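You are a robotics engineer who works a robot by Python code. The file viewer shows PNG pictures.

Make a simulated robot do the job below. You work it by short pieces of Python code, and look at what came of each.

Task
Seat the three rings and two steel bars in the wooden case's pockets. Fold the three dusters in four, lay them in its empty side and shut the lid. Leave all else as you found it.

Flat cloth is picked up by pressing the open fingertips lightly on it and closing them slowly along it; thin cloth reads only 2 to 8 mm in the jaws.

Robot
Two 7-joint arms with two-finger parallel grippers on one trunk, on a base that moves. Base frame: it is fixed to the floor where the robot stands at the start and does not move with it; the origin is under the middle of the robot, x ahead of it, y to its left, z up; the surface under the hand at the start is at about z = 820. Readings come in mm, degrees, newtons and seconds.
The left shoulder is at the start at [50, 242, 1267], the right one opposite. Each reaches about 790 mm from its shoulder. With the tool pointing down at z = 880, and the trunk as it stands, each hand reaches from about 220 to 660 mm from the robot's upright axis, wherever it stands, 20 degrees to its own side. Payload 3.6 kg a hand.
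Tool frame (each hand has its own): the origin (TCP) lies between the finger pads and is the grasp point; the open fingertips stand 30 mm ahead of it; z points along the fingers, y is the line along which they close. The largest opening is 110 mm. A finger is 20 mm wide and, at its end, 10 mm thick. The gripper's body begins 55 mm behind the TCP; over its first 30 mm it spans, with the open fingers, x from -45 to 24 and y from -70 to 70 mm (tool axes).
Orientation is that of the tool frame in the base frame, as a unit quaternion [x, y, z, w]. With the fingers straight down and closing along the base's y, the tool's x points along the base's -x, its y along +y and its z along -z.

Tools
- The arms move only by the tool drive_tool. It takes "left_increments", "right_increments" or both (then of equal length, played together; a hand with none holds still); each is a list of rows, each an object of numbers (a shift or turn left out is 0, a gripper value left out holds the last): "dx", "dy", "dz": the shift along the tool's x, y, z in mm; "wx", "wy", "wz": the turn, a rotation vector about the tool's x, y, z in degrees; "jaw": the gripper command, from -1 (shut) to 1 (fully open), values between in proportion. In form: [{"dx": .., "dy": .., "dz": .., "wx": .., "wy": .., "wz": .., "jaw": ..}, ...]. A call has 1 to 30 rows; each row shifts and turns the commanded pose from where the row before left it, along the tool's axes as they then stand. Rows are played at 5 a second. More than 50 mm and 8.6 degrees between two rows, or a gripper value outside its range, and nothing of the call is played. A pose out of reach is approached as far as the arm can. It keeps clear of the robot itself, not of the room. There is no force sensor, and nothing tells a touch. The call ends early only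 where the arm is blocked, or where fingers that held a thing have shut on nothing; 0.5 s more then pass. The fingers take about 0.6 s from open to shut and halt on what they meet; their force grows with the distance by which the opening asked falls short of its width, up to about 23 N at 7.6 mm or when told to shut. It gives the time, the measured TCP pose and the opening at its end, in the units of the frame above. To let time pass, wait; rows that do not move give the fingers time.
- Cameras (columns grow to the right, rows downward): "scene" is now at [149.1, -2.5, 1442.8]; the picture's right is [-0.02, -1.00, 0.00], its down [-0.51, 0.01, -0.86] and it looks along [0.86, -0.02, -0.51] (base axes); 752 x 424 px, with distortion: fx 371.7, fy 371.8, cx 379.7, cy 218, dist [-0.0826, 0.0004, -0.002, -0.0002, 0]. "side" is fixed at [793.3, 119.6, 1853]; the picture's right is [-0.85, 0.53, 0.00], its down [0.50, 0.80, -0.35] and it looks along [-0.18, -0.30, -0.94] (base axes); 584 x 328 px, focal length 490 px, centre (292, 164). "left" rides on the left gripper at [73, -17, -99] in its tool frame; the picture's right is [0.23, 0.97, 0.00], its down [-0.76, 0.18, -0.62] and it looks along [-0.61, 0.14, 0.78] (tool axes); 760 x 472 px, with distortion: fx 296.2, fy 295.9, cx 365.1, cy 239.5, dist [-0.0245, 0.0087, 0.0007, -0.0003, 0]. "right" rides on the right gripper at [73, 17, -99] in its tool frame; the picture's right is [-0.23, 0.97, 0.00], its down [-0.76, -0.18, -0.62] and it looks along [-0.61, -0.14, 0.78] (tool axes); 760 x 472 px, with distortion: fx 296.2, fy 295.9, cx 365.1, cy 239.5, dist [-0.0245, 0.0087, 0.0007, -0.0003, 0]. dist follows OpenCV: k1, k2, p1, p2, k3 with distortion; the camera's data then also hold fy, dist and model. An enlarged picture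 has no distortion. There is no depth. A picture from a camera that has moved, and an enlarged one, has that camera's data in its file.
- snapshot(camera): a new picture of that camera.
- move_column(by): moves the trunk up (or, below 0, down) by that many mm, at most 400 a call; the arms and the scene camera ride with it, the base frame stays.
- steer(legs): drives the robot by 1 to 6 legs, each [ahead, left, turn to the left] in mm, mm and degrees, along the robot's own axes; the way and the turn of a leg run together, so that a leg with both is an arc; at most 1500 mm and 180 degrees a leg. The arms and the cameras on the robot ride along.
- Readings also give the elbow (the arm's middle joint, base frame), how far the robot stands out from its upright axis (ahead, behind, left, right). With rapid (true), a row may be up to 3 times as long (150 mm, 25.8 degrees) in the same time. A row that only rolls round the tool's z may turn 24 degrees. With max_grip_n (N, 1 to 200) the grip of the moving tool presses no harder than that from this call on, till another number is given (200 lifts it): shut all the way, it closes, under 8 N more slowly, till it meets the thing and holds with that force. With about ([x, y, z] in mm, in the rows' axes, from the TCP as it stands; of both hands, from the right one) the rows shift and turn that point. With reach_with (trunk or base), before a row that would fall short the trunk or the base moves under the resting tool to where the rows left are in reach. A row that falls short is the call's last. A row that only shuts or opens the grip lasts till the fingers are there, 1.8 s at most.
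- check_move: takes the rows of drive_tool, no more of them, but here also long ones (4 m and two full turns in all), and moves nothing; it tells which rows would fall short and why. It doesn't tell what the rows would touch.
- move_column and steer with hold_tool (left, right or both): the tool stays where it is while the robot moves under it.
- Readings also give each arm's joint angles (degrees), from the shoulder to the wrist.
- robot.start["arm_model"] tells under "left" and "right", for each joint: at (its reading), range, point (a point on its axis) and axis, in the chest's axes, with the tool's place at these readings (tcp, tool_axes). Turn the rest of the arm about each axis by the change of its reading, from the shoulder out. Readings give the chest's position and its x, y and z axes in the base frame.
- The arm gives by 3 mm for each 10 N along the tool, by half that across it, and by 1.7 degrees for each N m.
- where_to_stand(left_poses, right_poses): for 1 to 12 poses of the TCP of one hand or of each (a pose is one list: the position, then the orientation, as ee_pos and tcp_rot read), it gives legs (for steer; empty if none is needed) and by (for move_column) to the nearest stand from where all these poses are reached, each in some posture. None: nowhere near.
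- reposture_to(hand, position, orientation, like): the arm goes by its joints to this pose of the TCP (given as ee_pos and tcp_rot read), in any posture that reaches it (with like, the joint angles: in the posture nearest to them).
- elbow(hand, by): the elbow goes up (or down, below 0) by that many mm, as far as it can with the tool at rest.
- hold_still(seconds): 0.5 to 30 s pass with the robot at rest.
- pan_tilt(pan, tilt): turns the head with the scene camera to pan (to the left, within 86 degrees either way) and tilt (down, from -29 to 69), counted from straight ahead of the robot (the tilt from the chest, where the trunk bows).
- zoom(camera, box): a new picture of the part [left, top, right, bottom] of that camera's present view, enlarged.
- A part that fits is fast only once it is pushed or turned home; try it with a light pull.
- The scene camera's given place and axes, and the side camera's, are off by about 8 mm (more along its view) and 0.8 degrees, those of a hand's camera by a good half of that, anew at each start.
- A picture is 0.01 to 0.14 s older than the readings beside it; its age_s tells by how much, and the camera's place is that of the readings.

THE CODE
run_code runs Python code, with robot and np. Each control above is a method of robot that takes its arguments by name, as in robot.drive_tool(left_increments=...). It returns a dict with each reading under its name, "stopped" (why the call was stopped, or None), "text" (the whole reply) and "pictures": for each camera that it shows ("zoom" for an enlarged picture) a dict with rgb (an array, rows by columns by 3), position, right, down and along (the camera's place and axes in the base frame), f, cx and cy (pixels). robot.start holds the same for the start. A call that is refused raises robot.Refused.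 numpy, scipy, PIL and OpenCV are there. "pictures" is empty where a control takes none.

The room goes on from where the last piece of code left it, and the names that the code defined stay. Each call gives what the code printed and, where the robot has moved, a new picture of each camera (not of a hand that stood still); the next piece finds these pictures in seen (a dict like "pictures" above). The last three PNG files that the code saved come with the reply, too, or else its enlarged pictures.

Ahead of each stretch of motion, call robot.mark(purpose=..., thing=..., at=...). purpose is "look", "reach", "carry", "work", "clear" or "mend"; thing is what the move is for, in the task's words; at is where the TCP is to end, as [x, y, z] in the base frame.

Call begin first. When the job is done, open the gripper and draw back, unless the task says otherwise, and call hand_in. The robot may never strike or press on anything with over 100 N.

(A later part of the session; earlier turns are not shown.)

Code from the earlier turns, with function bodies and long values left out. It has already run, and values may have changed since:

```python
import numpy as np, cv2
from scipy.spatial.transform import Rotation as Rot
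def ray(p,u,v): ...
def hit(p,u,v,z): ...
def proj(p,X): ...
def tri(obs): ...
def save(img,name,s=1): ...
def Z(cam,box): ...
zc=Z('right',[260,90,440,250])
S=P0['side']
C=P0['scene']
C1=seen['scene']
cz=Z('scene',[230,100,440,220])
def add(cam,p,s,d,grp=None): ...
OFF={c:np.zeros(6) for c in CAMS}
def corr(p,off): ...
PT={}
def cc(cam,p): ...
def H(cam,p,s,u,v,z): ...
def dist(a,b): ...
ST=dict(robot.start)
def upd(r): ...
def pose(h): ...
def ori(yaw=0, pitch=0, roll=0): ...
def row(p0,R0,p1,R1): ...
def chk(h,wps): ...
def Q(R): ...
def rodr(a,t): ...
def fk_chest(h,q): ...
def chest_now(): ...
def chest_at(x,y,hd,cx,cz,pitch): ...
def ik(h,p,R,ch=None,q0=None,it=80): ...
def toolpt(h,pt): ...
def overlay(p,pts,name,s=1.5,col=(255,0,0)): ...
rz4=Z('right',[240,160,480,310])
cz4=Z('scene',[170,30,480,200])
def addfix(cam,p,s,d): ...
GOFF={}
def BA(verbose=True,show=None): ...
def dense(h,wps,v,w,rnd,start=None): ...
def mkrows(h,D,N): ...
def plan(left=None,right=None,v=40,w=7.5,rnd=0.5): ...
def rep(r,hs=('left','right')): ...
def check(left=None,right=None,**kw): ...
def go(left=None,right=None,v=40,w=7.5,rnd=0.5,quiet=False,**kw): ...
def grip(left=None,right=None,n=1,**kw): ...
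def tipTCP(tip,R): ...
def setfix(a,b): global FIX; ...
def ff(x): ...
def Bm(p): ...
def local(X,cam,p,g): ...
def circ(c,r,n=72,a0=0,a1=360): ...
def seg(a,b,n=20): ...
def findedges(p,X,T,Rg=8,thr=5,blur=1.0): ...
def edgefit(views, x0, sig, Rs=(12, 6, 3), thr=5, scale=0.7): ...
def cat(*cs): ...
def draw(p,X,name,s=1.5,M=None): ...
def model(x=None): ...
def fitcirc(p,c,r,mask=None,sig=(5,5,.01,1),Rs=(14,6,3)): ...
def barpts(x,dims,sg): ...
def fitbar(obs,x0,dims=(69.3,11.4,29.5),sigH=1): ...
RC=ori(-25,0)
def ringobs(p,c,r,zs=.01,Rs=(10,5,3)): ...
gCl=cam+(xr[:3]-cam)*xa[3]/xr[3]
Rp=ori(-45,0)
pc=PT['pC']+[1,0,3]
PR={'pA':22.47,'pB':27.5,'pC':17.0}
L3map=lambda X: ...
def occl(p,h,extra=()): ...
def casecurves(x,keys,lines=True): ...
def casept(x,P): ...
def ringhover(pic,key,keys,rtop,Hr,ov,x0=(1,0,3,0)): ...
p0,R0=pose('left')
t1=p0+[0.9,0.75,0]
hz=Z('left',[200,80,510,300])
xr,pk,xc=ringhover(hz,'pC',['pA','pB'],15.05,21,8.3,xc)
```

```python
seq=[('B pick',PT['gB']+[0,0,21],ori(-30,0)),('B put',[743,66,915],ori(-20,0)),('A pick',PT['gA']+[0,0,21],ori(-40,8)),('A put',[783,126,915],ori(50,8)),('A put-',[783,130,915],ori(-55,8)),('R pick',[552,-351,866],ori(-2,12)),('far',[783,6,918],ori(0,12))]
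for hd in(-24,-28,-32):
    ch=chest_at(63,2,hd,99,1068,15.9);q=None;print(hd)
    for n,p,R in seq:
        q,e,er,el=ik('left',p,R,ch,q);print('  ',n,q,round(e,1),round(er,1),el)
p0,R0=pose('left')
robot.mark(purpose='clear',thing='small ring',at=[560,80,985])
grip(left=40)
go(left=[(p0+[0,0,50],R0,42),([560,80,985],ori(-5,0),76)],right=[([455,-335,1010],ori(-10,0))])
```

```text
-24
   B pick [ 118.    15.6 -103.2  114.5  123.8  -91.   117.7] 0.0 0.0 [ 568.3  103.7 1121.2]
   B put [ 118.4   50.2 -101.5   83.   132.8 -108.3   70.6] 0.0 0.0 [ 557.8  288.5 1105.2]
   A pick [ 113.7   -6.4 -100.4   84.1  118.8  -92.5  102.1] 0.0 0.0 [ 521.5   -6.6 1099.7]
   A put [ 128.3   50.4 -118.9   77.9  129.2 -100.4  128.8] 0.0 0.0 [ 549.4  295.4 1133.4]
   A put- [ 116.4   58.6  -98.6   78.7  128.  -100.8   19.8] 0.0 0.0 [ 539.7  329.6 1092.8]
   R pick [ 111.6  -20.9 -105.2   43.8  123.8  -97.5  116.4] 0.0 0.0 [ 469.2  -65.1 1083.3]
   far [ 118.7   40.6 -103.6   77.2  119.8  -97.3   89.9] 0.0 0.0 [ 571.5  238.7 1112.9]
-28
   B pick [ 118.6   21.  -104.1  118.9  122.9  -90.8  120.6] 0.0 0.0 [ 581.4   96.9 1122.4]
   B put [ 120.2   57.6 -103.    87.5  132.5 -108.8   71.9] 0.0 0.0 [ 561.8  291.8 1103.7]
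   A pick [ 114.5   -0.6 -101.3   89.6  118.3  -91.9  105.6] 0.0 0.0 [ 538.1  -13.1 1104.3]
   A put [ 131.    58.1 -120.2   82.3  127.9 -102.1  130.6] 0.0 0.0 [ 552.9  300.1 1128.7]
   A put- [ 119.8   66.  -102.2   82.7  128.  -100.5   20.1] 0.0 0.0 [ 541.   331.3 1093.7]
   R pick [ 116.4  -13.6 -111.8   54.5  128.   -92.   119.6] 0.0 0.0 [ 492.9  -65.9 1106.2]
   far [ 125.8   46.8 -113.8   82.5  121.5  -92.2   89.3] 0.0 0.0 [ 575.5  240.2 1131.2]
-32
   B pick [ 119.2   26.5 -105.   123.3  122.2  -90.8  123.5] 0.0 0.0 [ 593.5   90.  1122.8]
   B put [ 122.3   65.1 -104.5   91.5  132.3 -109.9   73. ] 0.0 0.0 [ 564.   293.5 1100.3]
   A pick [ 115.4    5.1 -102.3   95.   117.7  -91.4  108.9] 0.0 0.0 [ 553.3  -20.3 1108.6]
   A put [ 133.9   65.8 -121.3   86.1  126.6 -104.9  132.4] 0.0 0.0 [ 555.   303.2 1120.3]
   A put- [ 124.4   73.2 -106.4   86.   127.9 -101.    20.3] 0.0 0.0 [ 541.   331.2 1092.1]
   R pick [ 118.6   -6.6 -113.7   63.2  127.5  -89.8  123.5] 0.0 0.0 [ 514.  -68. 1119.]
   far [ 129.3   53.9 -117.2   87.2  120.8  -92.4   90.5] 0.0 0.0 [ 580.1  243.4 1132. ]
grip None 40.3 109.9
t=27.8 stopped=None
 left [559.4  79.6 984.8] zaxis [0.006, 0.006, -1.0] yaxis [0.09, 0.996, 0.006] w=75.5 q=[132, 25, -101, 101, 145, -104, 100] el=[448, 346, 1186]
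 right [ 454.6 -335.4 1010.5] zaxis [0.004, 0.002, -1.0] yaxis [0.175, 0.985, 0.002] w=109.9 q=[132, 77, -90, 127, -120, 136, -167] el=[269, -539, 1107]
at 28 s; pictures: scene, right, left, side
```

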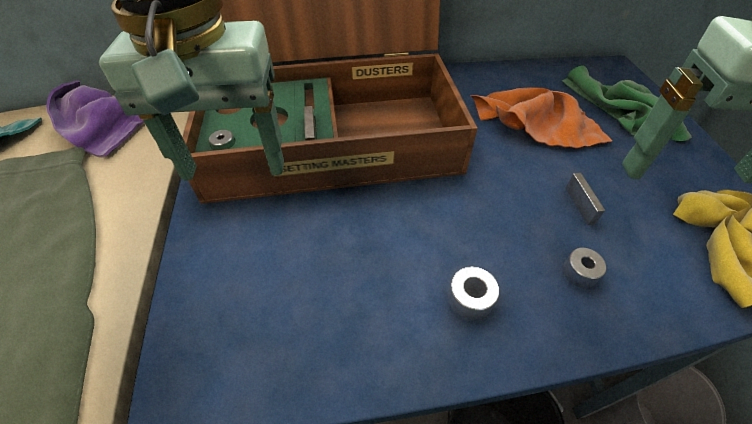

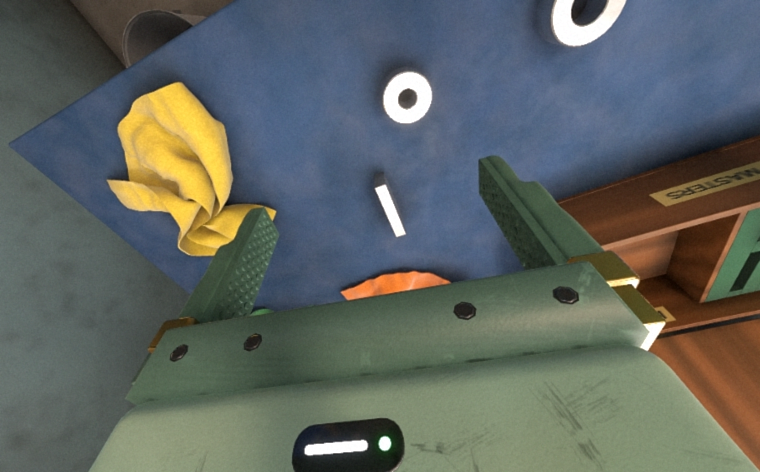

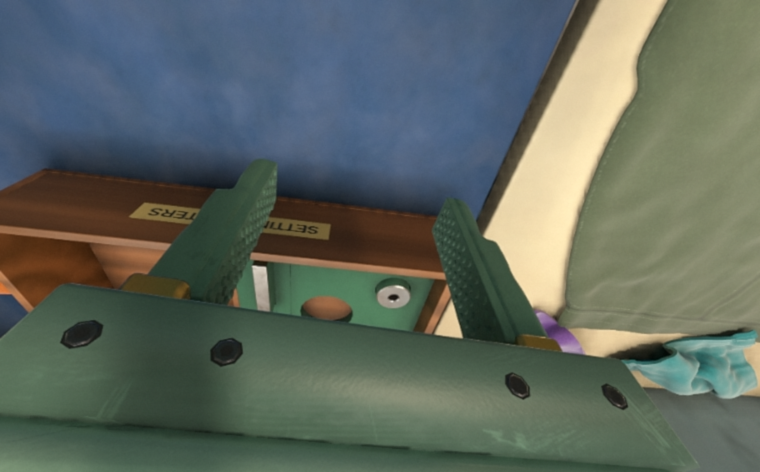

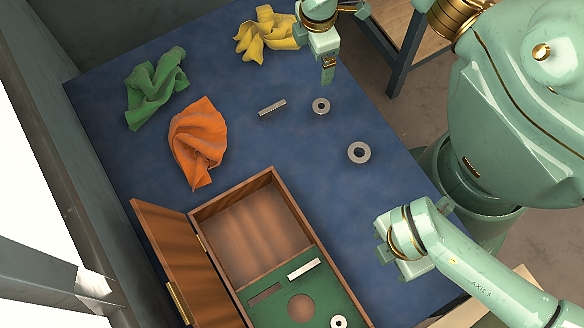

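```python
DZ={}
DZ['o_sc1']=Z('scene',[465,70,625,160]);DZ['g_sc1']=Z('scene',[550,55,705,150]);DZ['y_r1']=Z('right',[95,70,290,270])
save(DZ['o_sc1']['rgb'],'a.png',1.5);save(DZ['g_sc1']['rgb'],'b.png',1.5);save(DZ['y_r1']['rgb'],'c.png',1.5)
robot.mark(purpose='reach',thing='large ring',at=[450,-152,866])
r=upd(robot.steer(legs=[[0,0,-28]]));rep(r);print(r['robot x, y, heading'],r['stands out'])
```

```text
t=29.7 stopped=None
 left [ 538.3 -162.1  984.9] zaxis [0.004, -0.001, -1.0] yaxis [0.548, 0.836, 0.001] w=75.5 q=[132, 25, -101, 101, 145, -104, 100] el=[565, 126, 1185]
 right [ 251.6 -480.2 1010.4] zaxis [0.004, -0.001, -1.0] yaxis [0.617, 0.787, 0.001] w=109.9 q=[132, 77, -90, 127, -120, 136, -167] el=[-8, -573, 1107]
[63.8, 1.9, -27.9] [550.0, 320.0, 410.0, 600.0]
at 30 s; pictures: scene, right, left, side, a.png, b.png, c.png
```

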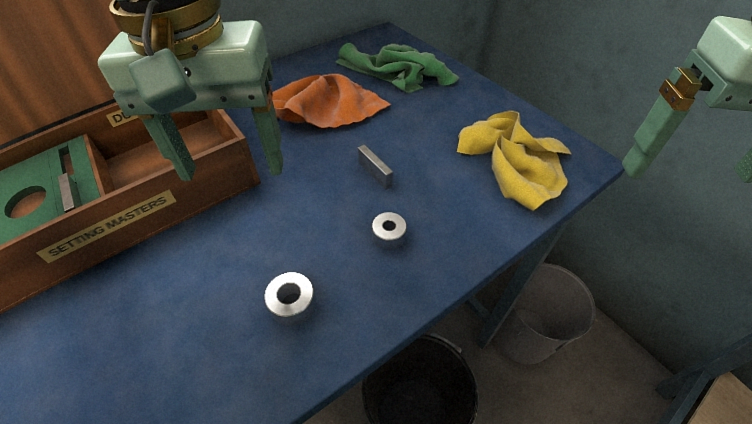

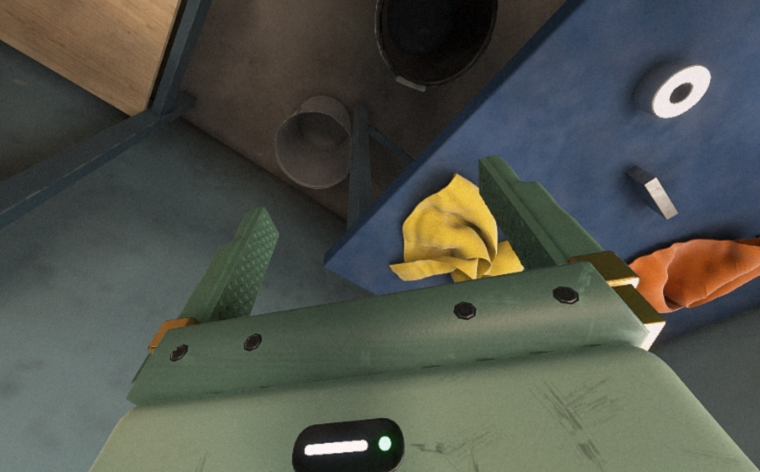

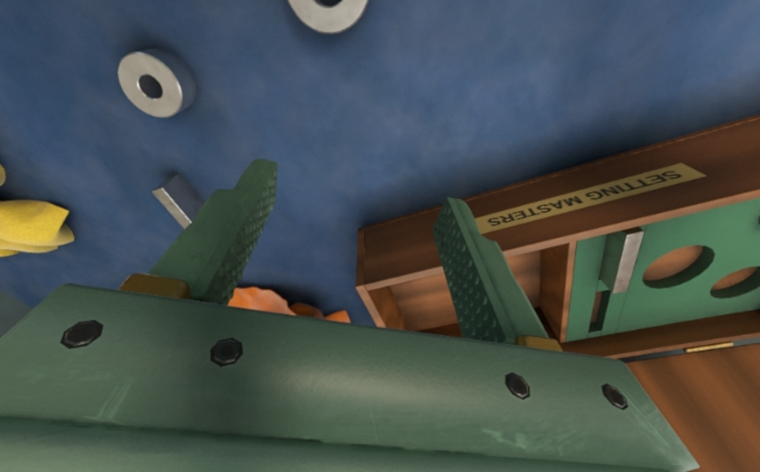

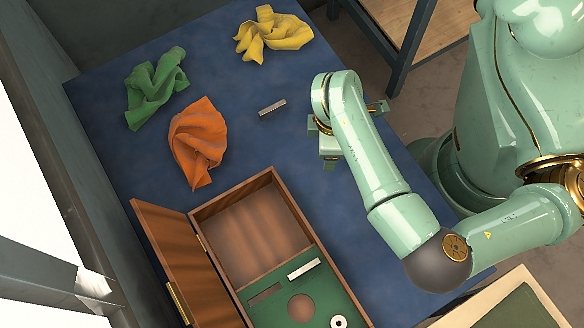

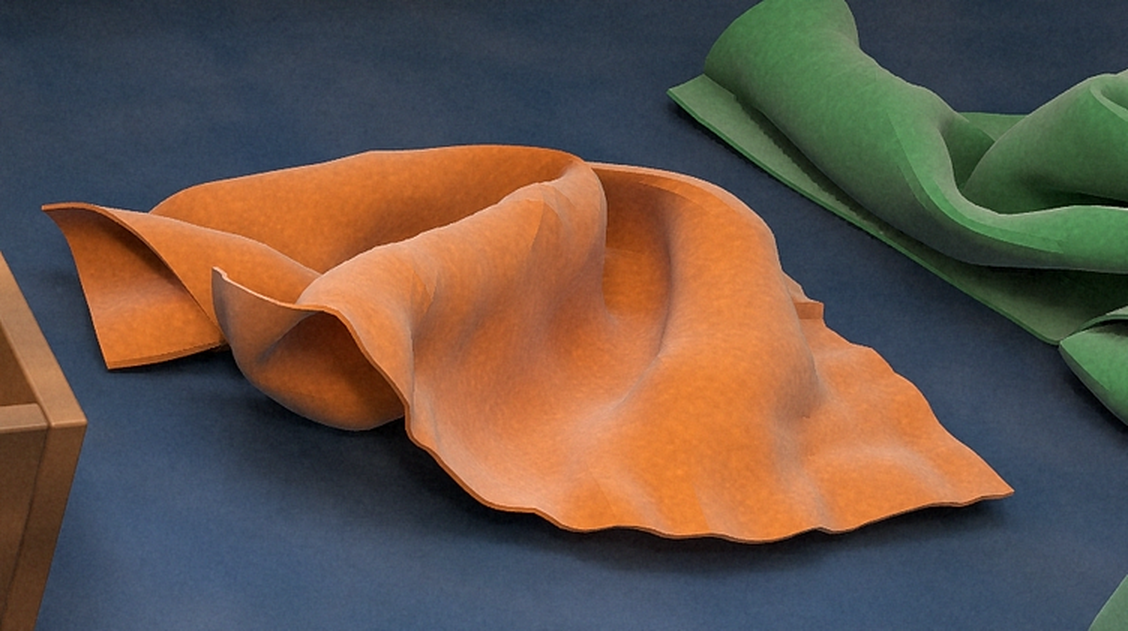

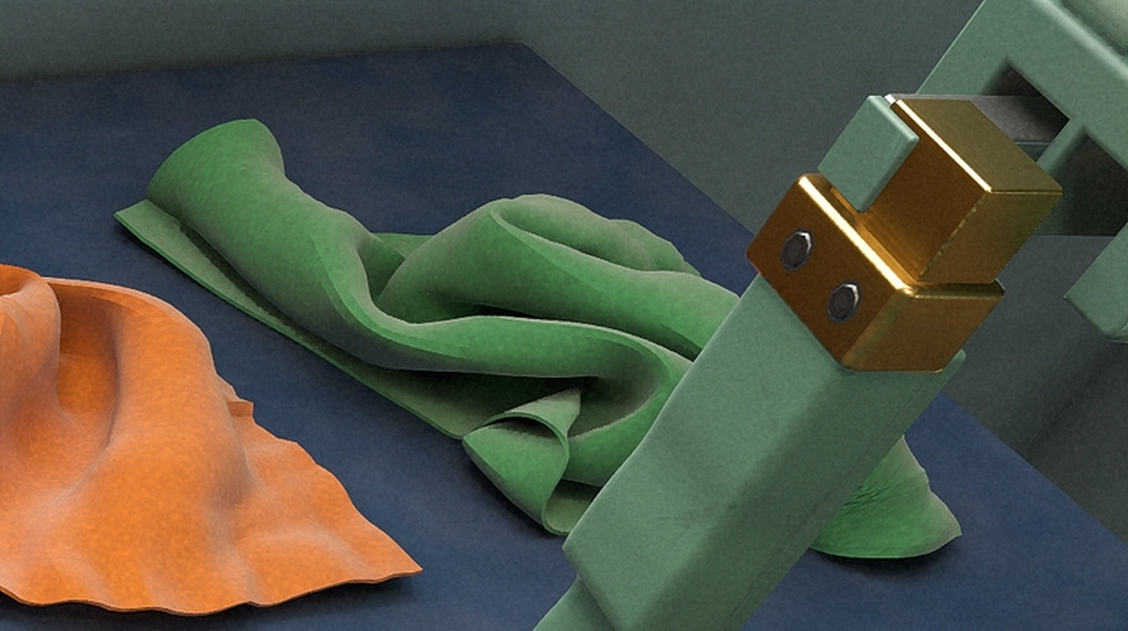

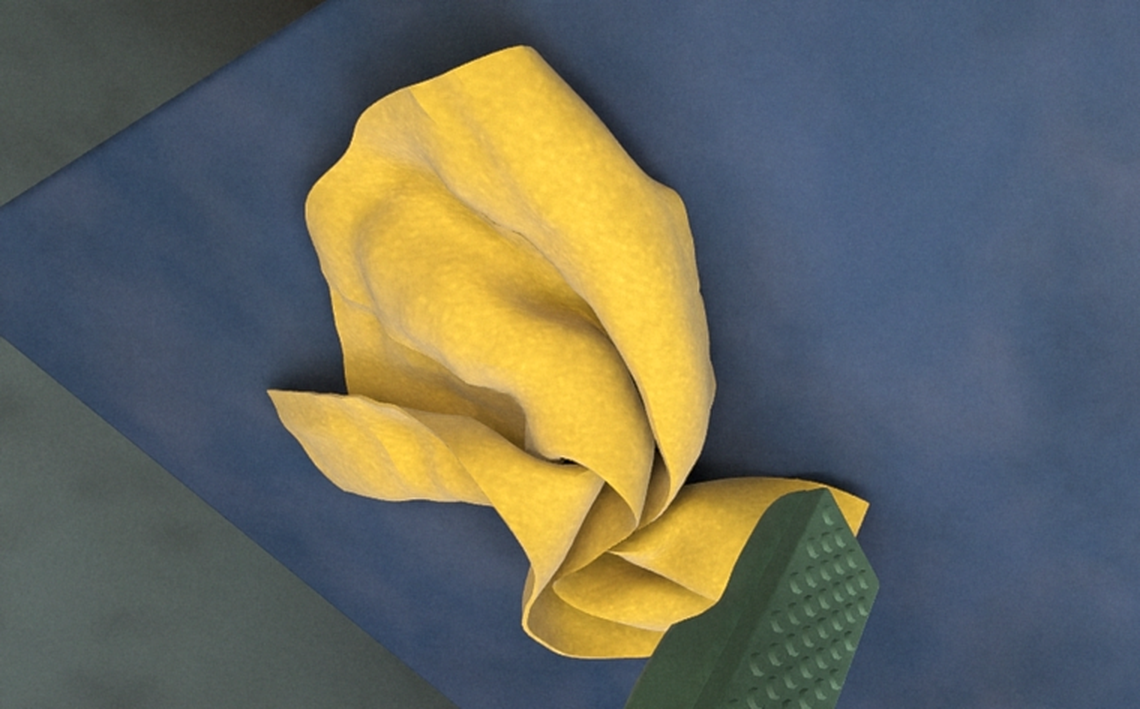

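```python
DZ['o_sc2']=Z('scene',[265,60,405,140]);DZ['g_sc2']=Z('scene',[330,25,470,105]);DZ['y_sc2']=Z('scene',[435,100,595,215]);DZ['y_r2']=Z('right',[375,165,535,295])
Rn=seen['right'];Sn=seen['side'];Cn=seen['scene']
f=H('right',Rn,1,187,102,0);print('far post foot',f)
o,d=ray(cc('right',Rn),0,212);t=((f[:2]-o[:2])@d[:2])/(d[:2]@d[:2]);print('post at picture edge',o+t*d)
f2=H('side',Sn,1,391,98,0);print('near post foot',f2)
print('scene post foot',H('scene',Cn,1,660,392,0))
z=Z('side',[320,0,560,130]);save(z['rgb'],'a.png',2)
save(DZ['g_sc2']['rgb'],'b.png',1.5);save(DZ['y_sc2']['rgb'],'c.png',1.5)
```

```text
far post foot [ -125.3 -1012.6     0. ]
post at picture edge [ -121.  -1014.9   695.2]
near post foot [ -94.7 -515.3    0. ]
scene post foot [-111.4 -986.4    0. ]
at 30 s; pictures: a.png, b.png, c.png
```

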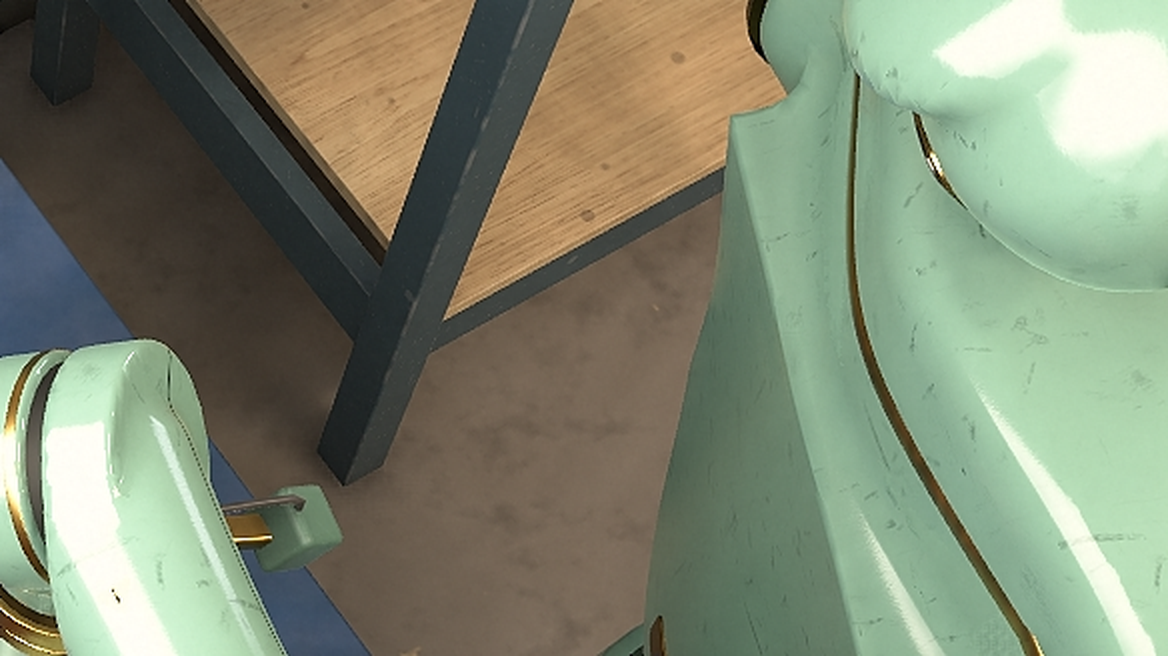

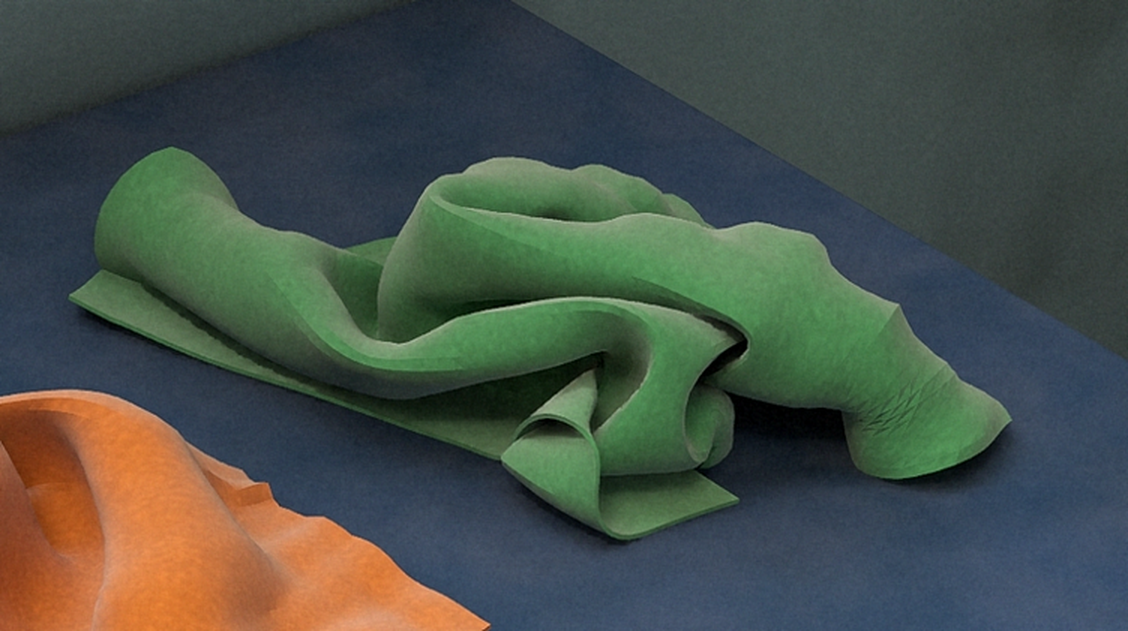

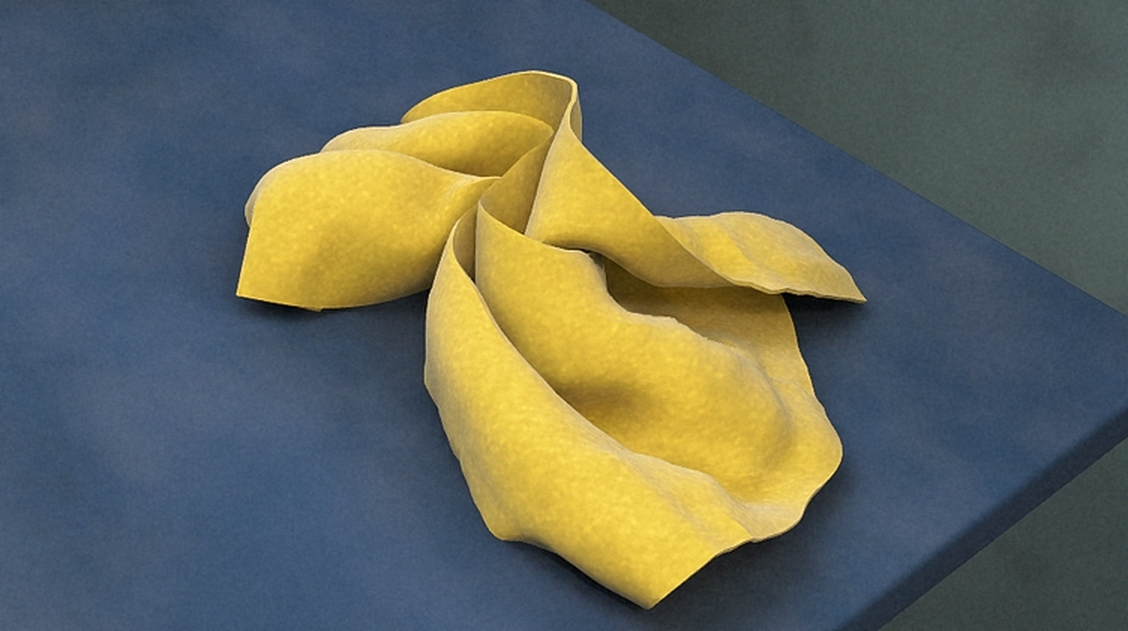

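```python
print(PT['gB'],PT['gA'])
RB=ori(-28,0);gB=PT['gB']+[1.5,-1,1]
go(left=[(tipTCP(gB+[15,-2,60],RB),RB,78),(tipTCP(gB+[0,0,20],RB),RB,78,25)])
lz=Z('left',[250,80,520,300])
xr=ringobs(cc('left',lz),gB,25.6,Rs=(20,10,4,3));print(np.round(xr,2).tolist())
pp=corr(rz4,OFF['right']+GOFF['R1']);xa=ringobs(pp,PT['gB'],25.6,Rs=(6,4,3));print(np.round(xa,2).tolist())
draw(cc('left',lz),circ(xr[:3],xr[3])[0],'a.png')
```

```text
[ 449.9 -152.4  845.3] [ 457.5 -296.6  843.3]
t=31.3 stopped=None
 left [ 451.  -153.5  896.7] zaxis [0.001, 0.004, -1.0] yaxis [0.47, 0.883, 0.004] w=78.4 q=[127, 21, -106, 119, 129, -88, 119] el=[570, 99, 1162]
edges 72 inl 72 med 0.11
[452.9, -153.78, 846.3, 25.65]
edges 72 inl 72 med 0.11
[450.3, -152.72, 845.3, 25.68]
at 31 s; pictures: scene, left, side, a.png
```

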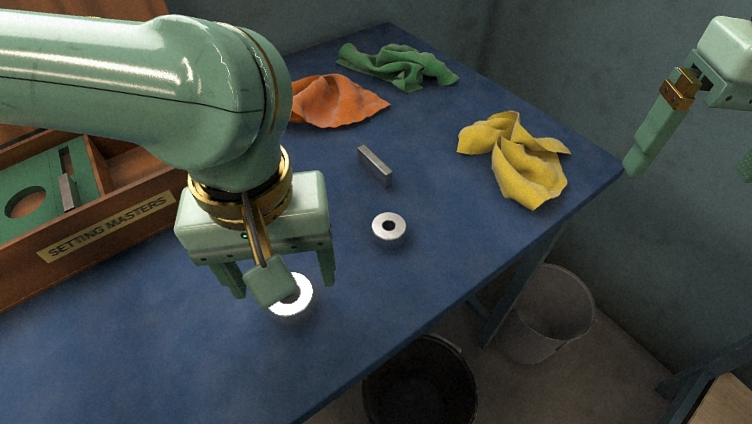

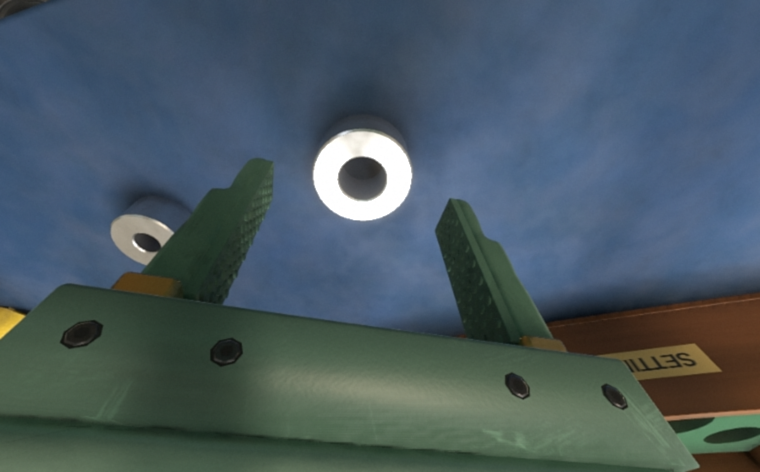

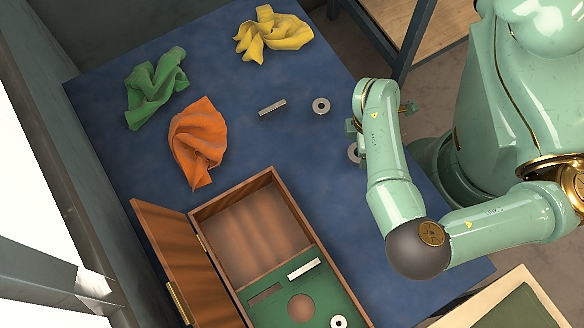

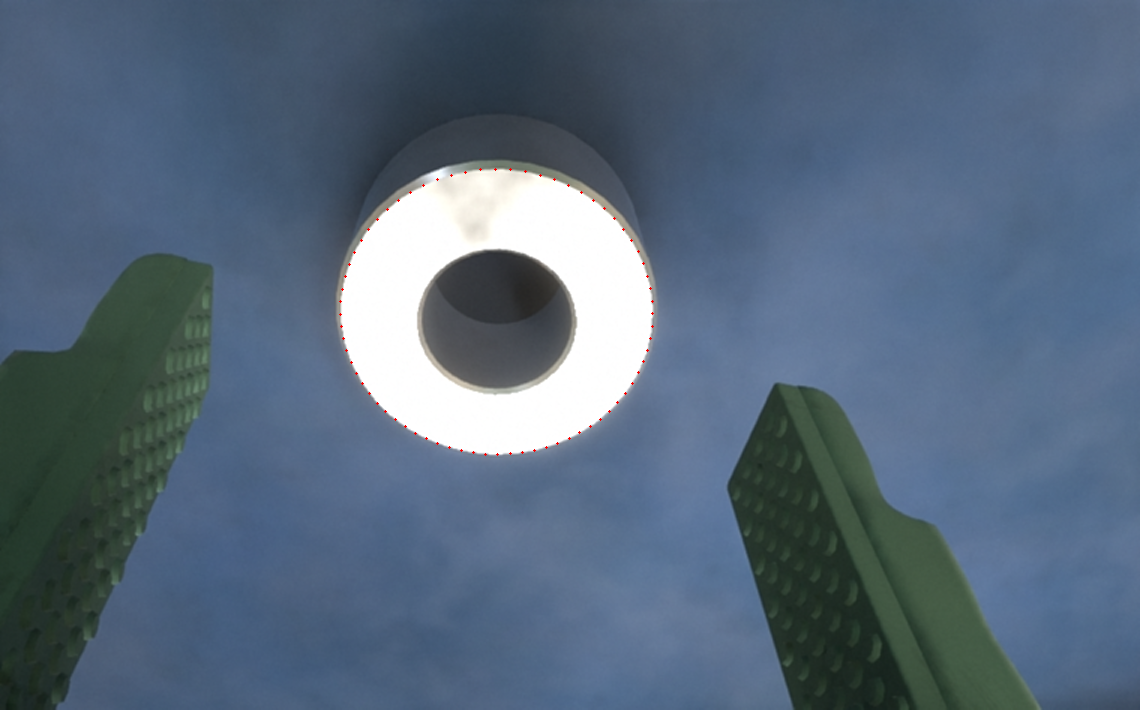

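```python
gBl=xr[:3].copy()
go(left=[(tipTCP(gBl+[0,0,5],RB),RB,70),(tipTCP(gBl+[0,0,-11],RB),RB,67)],v=18)
grip(left=0)
assert 48<ST['left_gripper_width']<56
Rp=ori(-15,0);pc=PT['pB']+[1.5,0,1.5]
robot.mark(purpose='carry',thing='large ring',at=tipTCP(pc+[0,0,2],Rp).tolist())
go(left=[(tipTCP(gBl+[4,3,25],RB),RB),(tipTCP([590,-45,950],RB),ori(-20,0)),(tipTCP(pc+[-8,-5,62],Rp),Rp),(tipTCP(pc+[0,0,27],Rp),Rp,None,20)])
hz=Z('left',[200,60,620,340])
xr,pk,xc=ringhover(hz,'pB',['pA','pB'],25.65,25,11,(1.5,0,1.5,0.1))
```

```text
t=32.4 stopped=None
 left [ 453.6 -153.9  865. ] zaxis [-0.007, -0.002, -1.0] yaxis [0.47, 0.883, -0.005] w=67.7 q=[122, 21, -108, 118, 123, -85, 119] el=[576, 96, 1139]
grip None 52.2 109.9
t=36.8 stopped=None
 left [744.4  66.3 939.5] zaxis [0.0, 0.0, -1.0] yaxis [0.262, 0.965, 0.0] w=52.2 q=[126, 57, -107, 86, 136, -110, 76] el=[558, 288, 1122]
edges 68 inl 67 med 0.16
edges 53 inl 53 med 0.17
ring top [743.47, 65.94, 920.14, 25.65] tip [744.4  66.3 909.5] case [1.6, -0.23, 1.09, 0.14] pocket [744.26, 65.32, 882.6] shift [0.79, -0.61, -37.54]
at 37 s; pictures: scene, left, side, a.png
```

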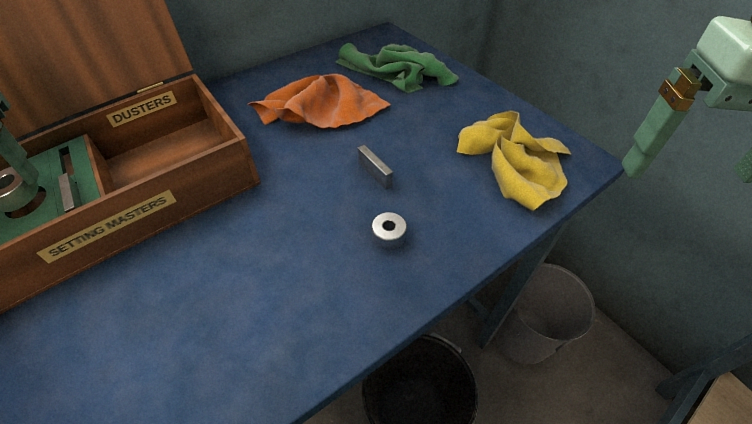

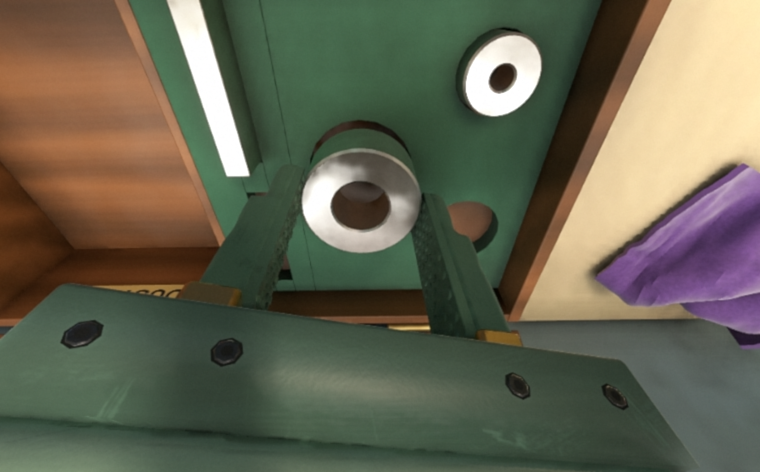

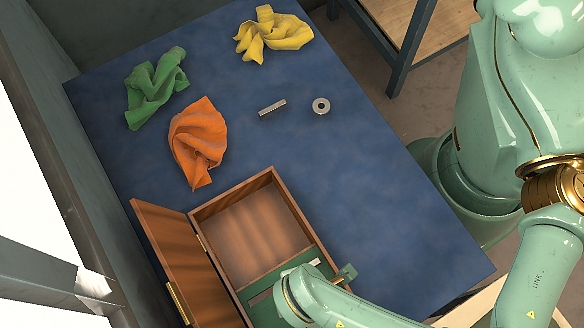

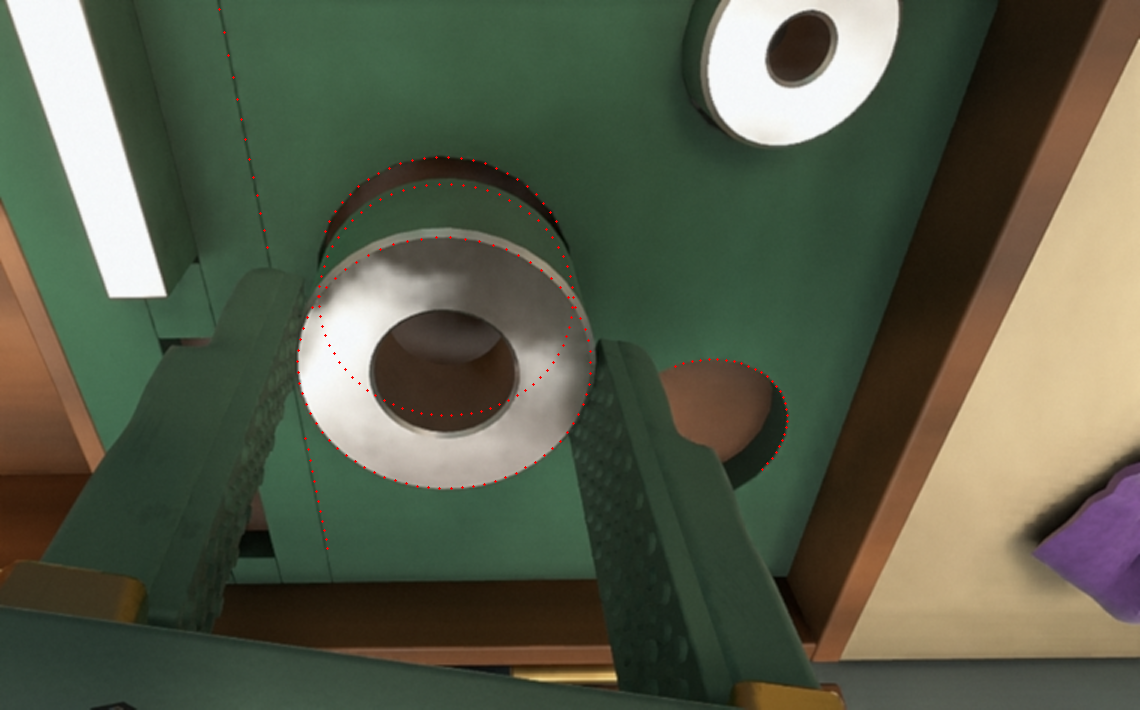

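```python
zc_=Z('left',[430,10,580,130]);print('ring C top',np.round(fitcirc(cc('left',zc_),[699.7,127.2,891.5],15.05,sig=(5,5,3,.01),Rs=(15,6,3)),2).tolist())
zl_=Z('left',[430,180,700,380]);save(zl_['rgb'],'b.png',1.5)
p0,R0=pose('left');t1=p0+[0.8,-0.6,0]
go(left=[(t1+[0,0,-7],R0,None,8),(t1+[0,0,-23.5],R0,None,5)],rnd=0.3);print('target',t1+[0,0,-23.5])
hz=Z('left',[200,60,620,340])
xr,pk,xc=ringhover(hz,'pB',['pA'],25.65,25,11,xc)
```

```text
edges 72 inl 72 med 0.19
ring C top [699.17, 127.04, 893.04, 15.05]
t=38.3 stopped=None
 left [744.9  66.1 916.2] zaxis [0.002, -0.0, -1.0] yaxis [0.264, 0.965, 0.0] w=52.2 q=[123, 57, -107, 87, 133, -107, 75] el=[559, 289, 1111]
target [745.2  65.7 916. ]
edges 67 inl 67 med 0.18
edges 25 inl 25 med 0.23
ring top [744.16, 65.33, 897.02, 25.65] tip [745.   66.1 886.2] case [1.68, -0.64, 1.23, 0.14] pocket [744.34, 64.92, 882.74] shift [0.18, -0.41, -14.28]
at 38 s; pictures: scene, left, side, b.png, a.png
```

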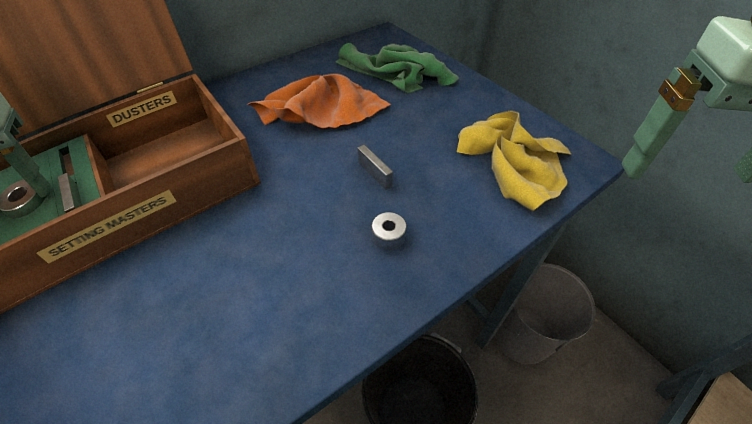

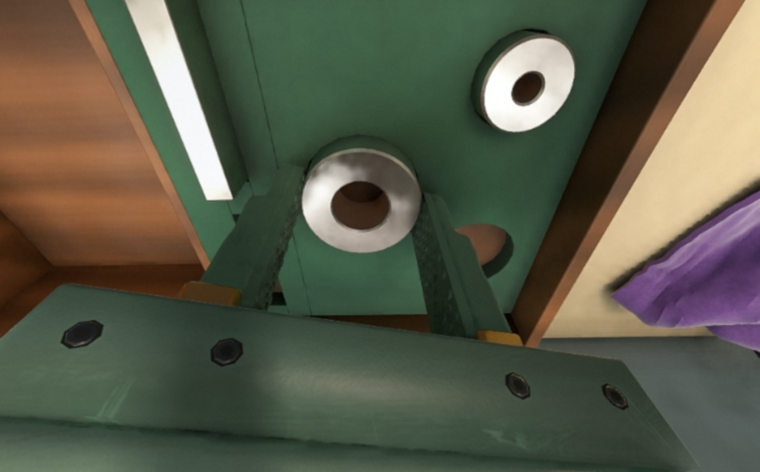

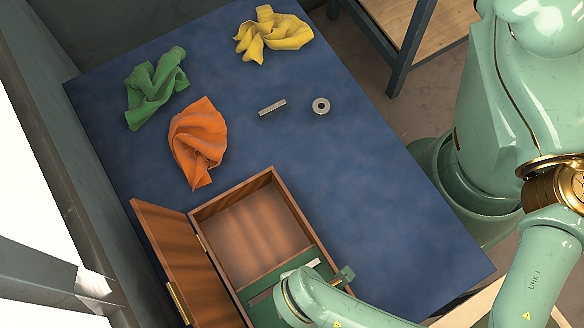

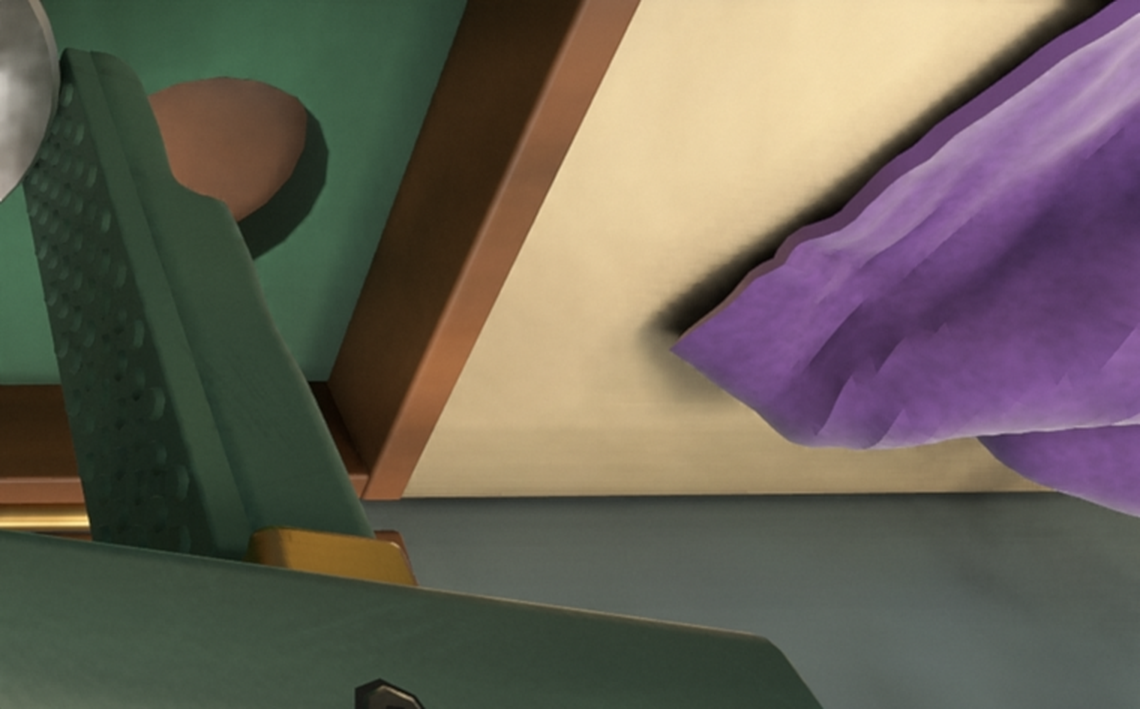

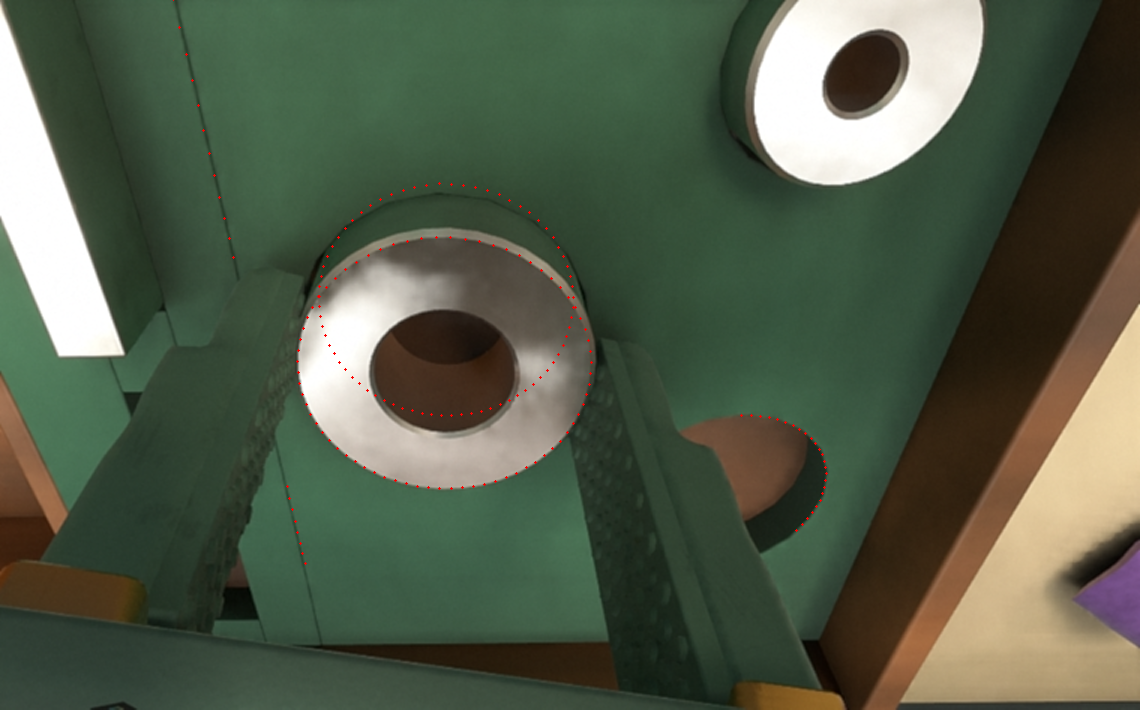

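```python
print('wall corner',H('left',zl_,1.5,330,380,882.6),H('left',zl_,1.5,465,2,882.6))
print('lid top L',tri([(cc('scene',C),296,186),(cc('scene',C1),222,24)]),'R',tri([(cc('scene',C),465,185),(cc('scene',C1),411,11),(cc('side',S),133,199)]))
print('lid bottom L',tri([(cc('scene',cz),88/1.6,115/1.6),(cc('scene',cz4),157/1.6,96/1.6),(cc('left',zl_),402/1.5,532/1.5)]))
p0,R0=pose('left')
RA=ori(-15,8);gA=PT['gA']+[2.5,-1.5,1]
wps=[(p0+[0,0,52],R0,64),(tipTCP([600,-100,950],RA),ori(-15,4),68),(tipTCP(gA+[22,22,70],RA),RA,68),(tipTCP(gA+[0,0,20],RA),RA,68,25)]
Rp=ori(55,8)
check(left=wps+[(tipTCP(gA+[0,0,-9],RA),),(tipTCP(gA+[0,0,40],RA),),(tipTCP([600,-100,950],RA),ori(15,8)),(tipTCP([780,120,945],Rp),Rp),(tipTCP([787,126,885],Rp),)])
robot.mark(purpose='clear',thing='large ring',at=(p0+[0,0,52]).tolist())
grip(left=62)
robot.mark(purpose='reach',thing='middle ring',at=tipTCP(gA+[0,0,-9],RA).tolist())
go(left=wps)
lz=Z('left',[250,80,520,300])
xr=ringobs(cc('left',lz),gA,20.6,Rs=(20,10,4,3));print(np.round(xr,2).tolist())
pp=corr(zc,OFF['right']+GOFF['R0']);xa=ringobs(pp,PT['gA'],20.6,Rs=(4,3));print(np.round(xa,2).tolist())
draw(cc('left',lz),circ(xr[:3],xr[3])[0],'a.png')
```

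```text
wall corner [839.7 162.1 882.6] [752.4 162.3 882.6]
lid top L (array([ 854.1,  153.2, 1121.2]), [1.0, 1.0]) R (array([ 895.6, -211.7, 1101.7]), [1.6, 1.5, 1.2])
lid bottom L (array([853.5, 169.4, 909.2]), [0.7, 1.1, 1.0])
35 rows: every row is in reach
grip None 62.2 109.9
t=42.8 stopped=None
 left [ 454.4 -295.9  893.5] zaxis [0.14, -0.039, -0.989] yaxis [0.262, 0.965, -0.001] w=68.5 q=[126, -4, -108, 88, 128, -88, 127] el=[516, -23, 1158]
edges 72 inl 72 med 0.15
[460.91, -297.48, 844.33, 20.71]
edges 72 inl 69 med 0.09
[457.69, -296.88, 843.33, 20.78]
at 43 s; pictures: scene, left, side, a.png
```

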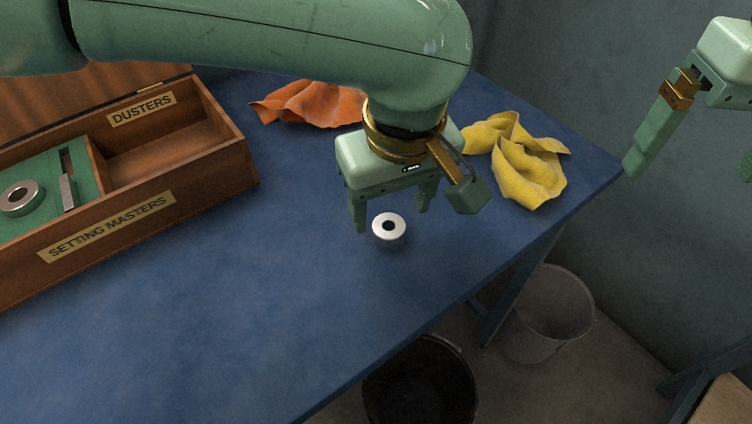

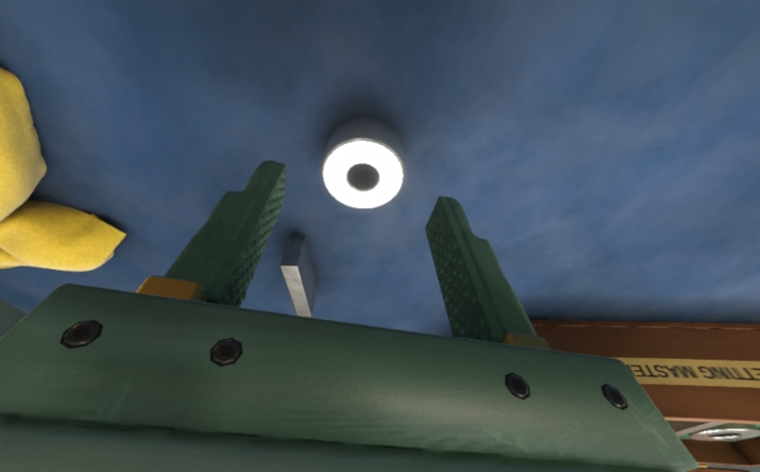

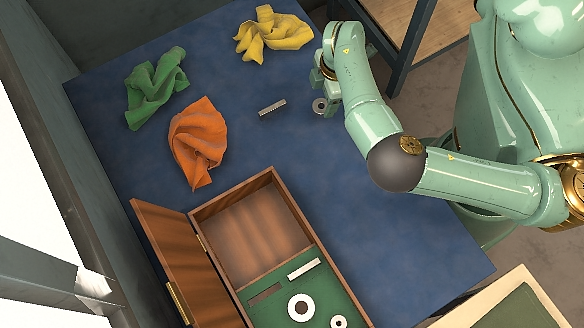

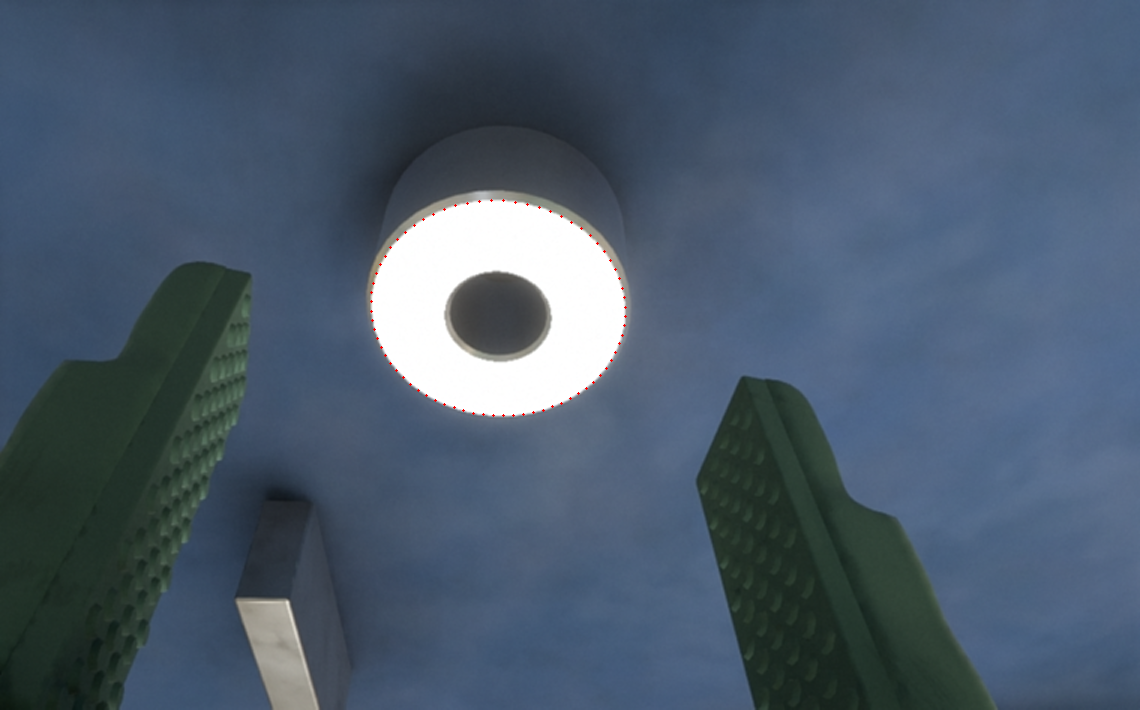

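```python
gAl=xr[:3].copy()
go(left=[(tipTCP(gAl+[0,0,5],RA),RA,60),(tipTCP(gAl+[0,0,-9],RA),RA,57)],v=18)
grip(left=0)
assert 38<ST['left_gripper_width']<46
Rp=ori(55,8);pc=PT['pA']+[1.5,-0.2,1.2]
robot.mark(purpose='carry',thing='middle ring',at=tipTCP(pc+[0,0,3],Rp).tolist())
go(left=[(tipTCP(gAl+[2,6,30],RA),RA),(tipTCP([590,-120,955],RA),ori(12,8)),(tipTCP(pc+[-12,-14,66],Rp),Rp),(tipTCP(pc+[0,0,27],Rp),Rp,None,20)])
hz=Z('left',[180,20,620,320])
xr,pk,xc=ringhover(hz,'pA',['pA'],20.72,23,9,(1.5,0,1.2,0.1))
```

```text
t=43.9 stopped=None
 left [ 456.7 -296.5  865.4] zaxis [0.133, -0.032, -0.991] yaxis [0.262, 0.965, 0.004] w=57.0 q=[122, -4, -110, 88, 125, -86, 126] el=[519, -28, 1140]
grip None 41.8 109.9
t=49.0 stopped=None
 left [783.7 125.4 936.2] zaxis [0.074, 0.108, -0.991] yaxis [-0.82, 0.573, 0.001] w=41.8 q=[134, 57, -121, 80, 132, -106, 135] el=[550, 294, 1139]
edges 71 inl 70 med 0.16
edges 32 inl 32 med 0.21
ring top [785.1, 127.73, 914.6, 20.72] tip [785.9 128.7 906.5] case [1.04, -0.64, 0.86, 0.1] pocket [786.57, 125.51, 882.43] shift [1.48, -2.22, -32.18]
at 49 s; pictures: scene, left, side, a.png
```

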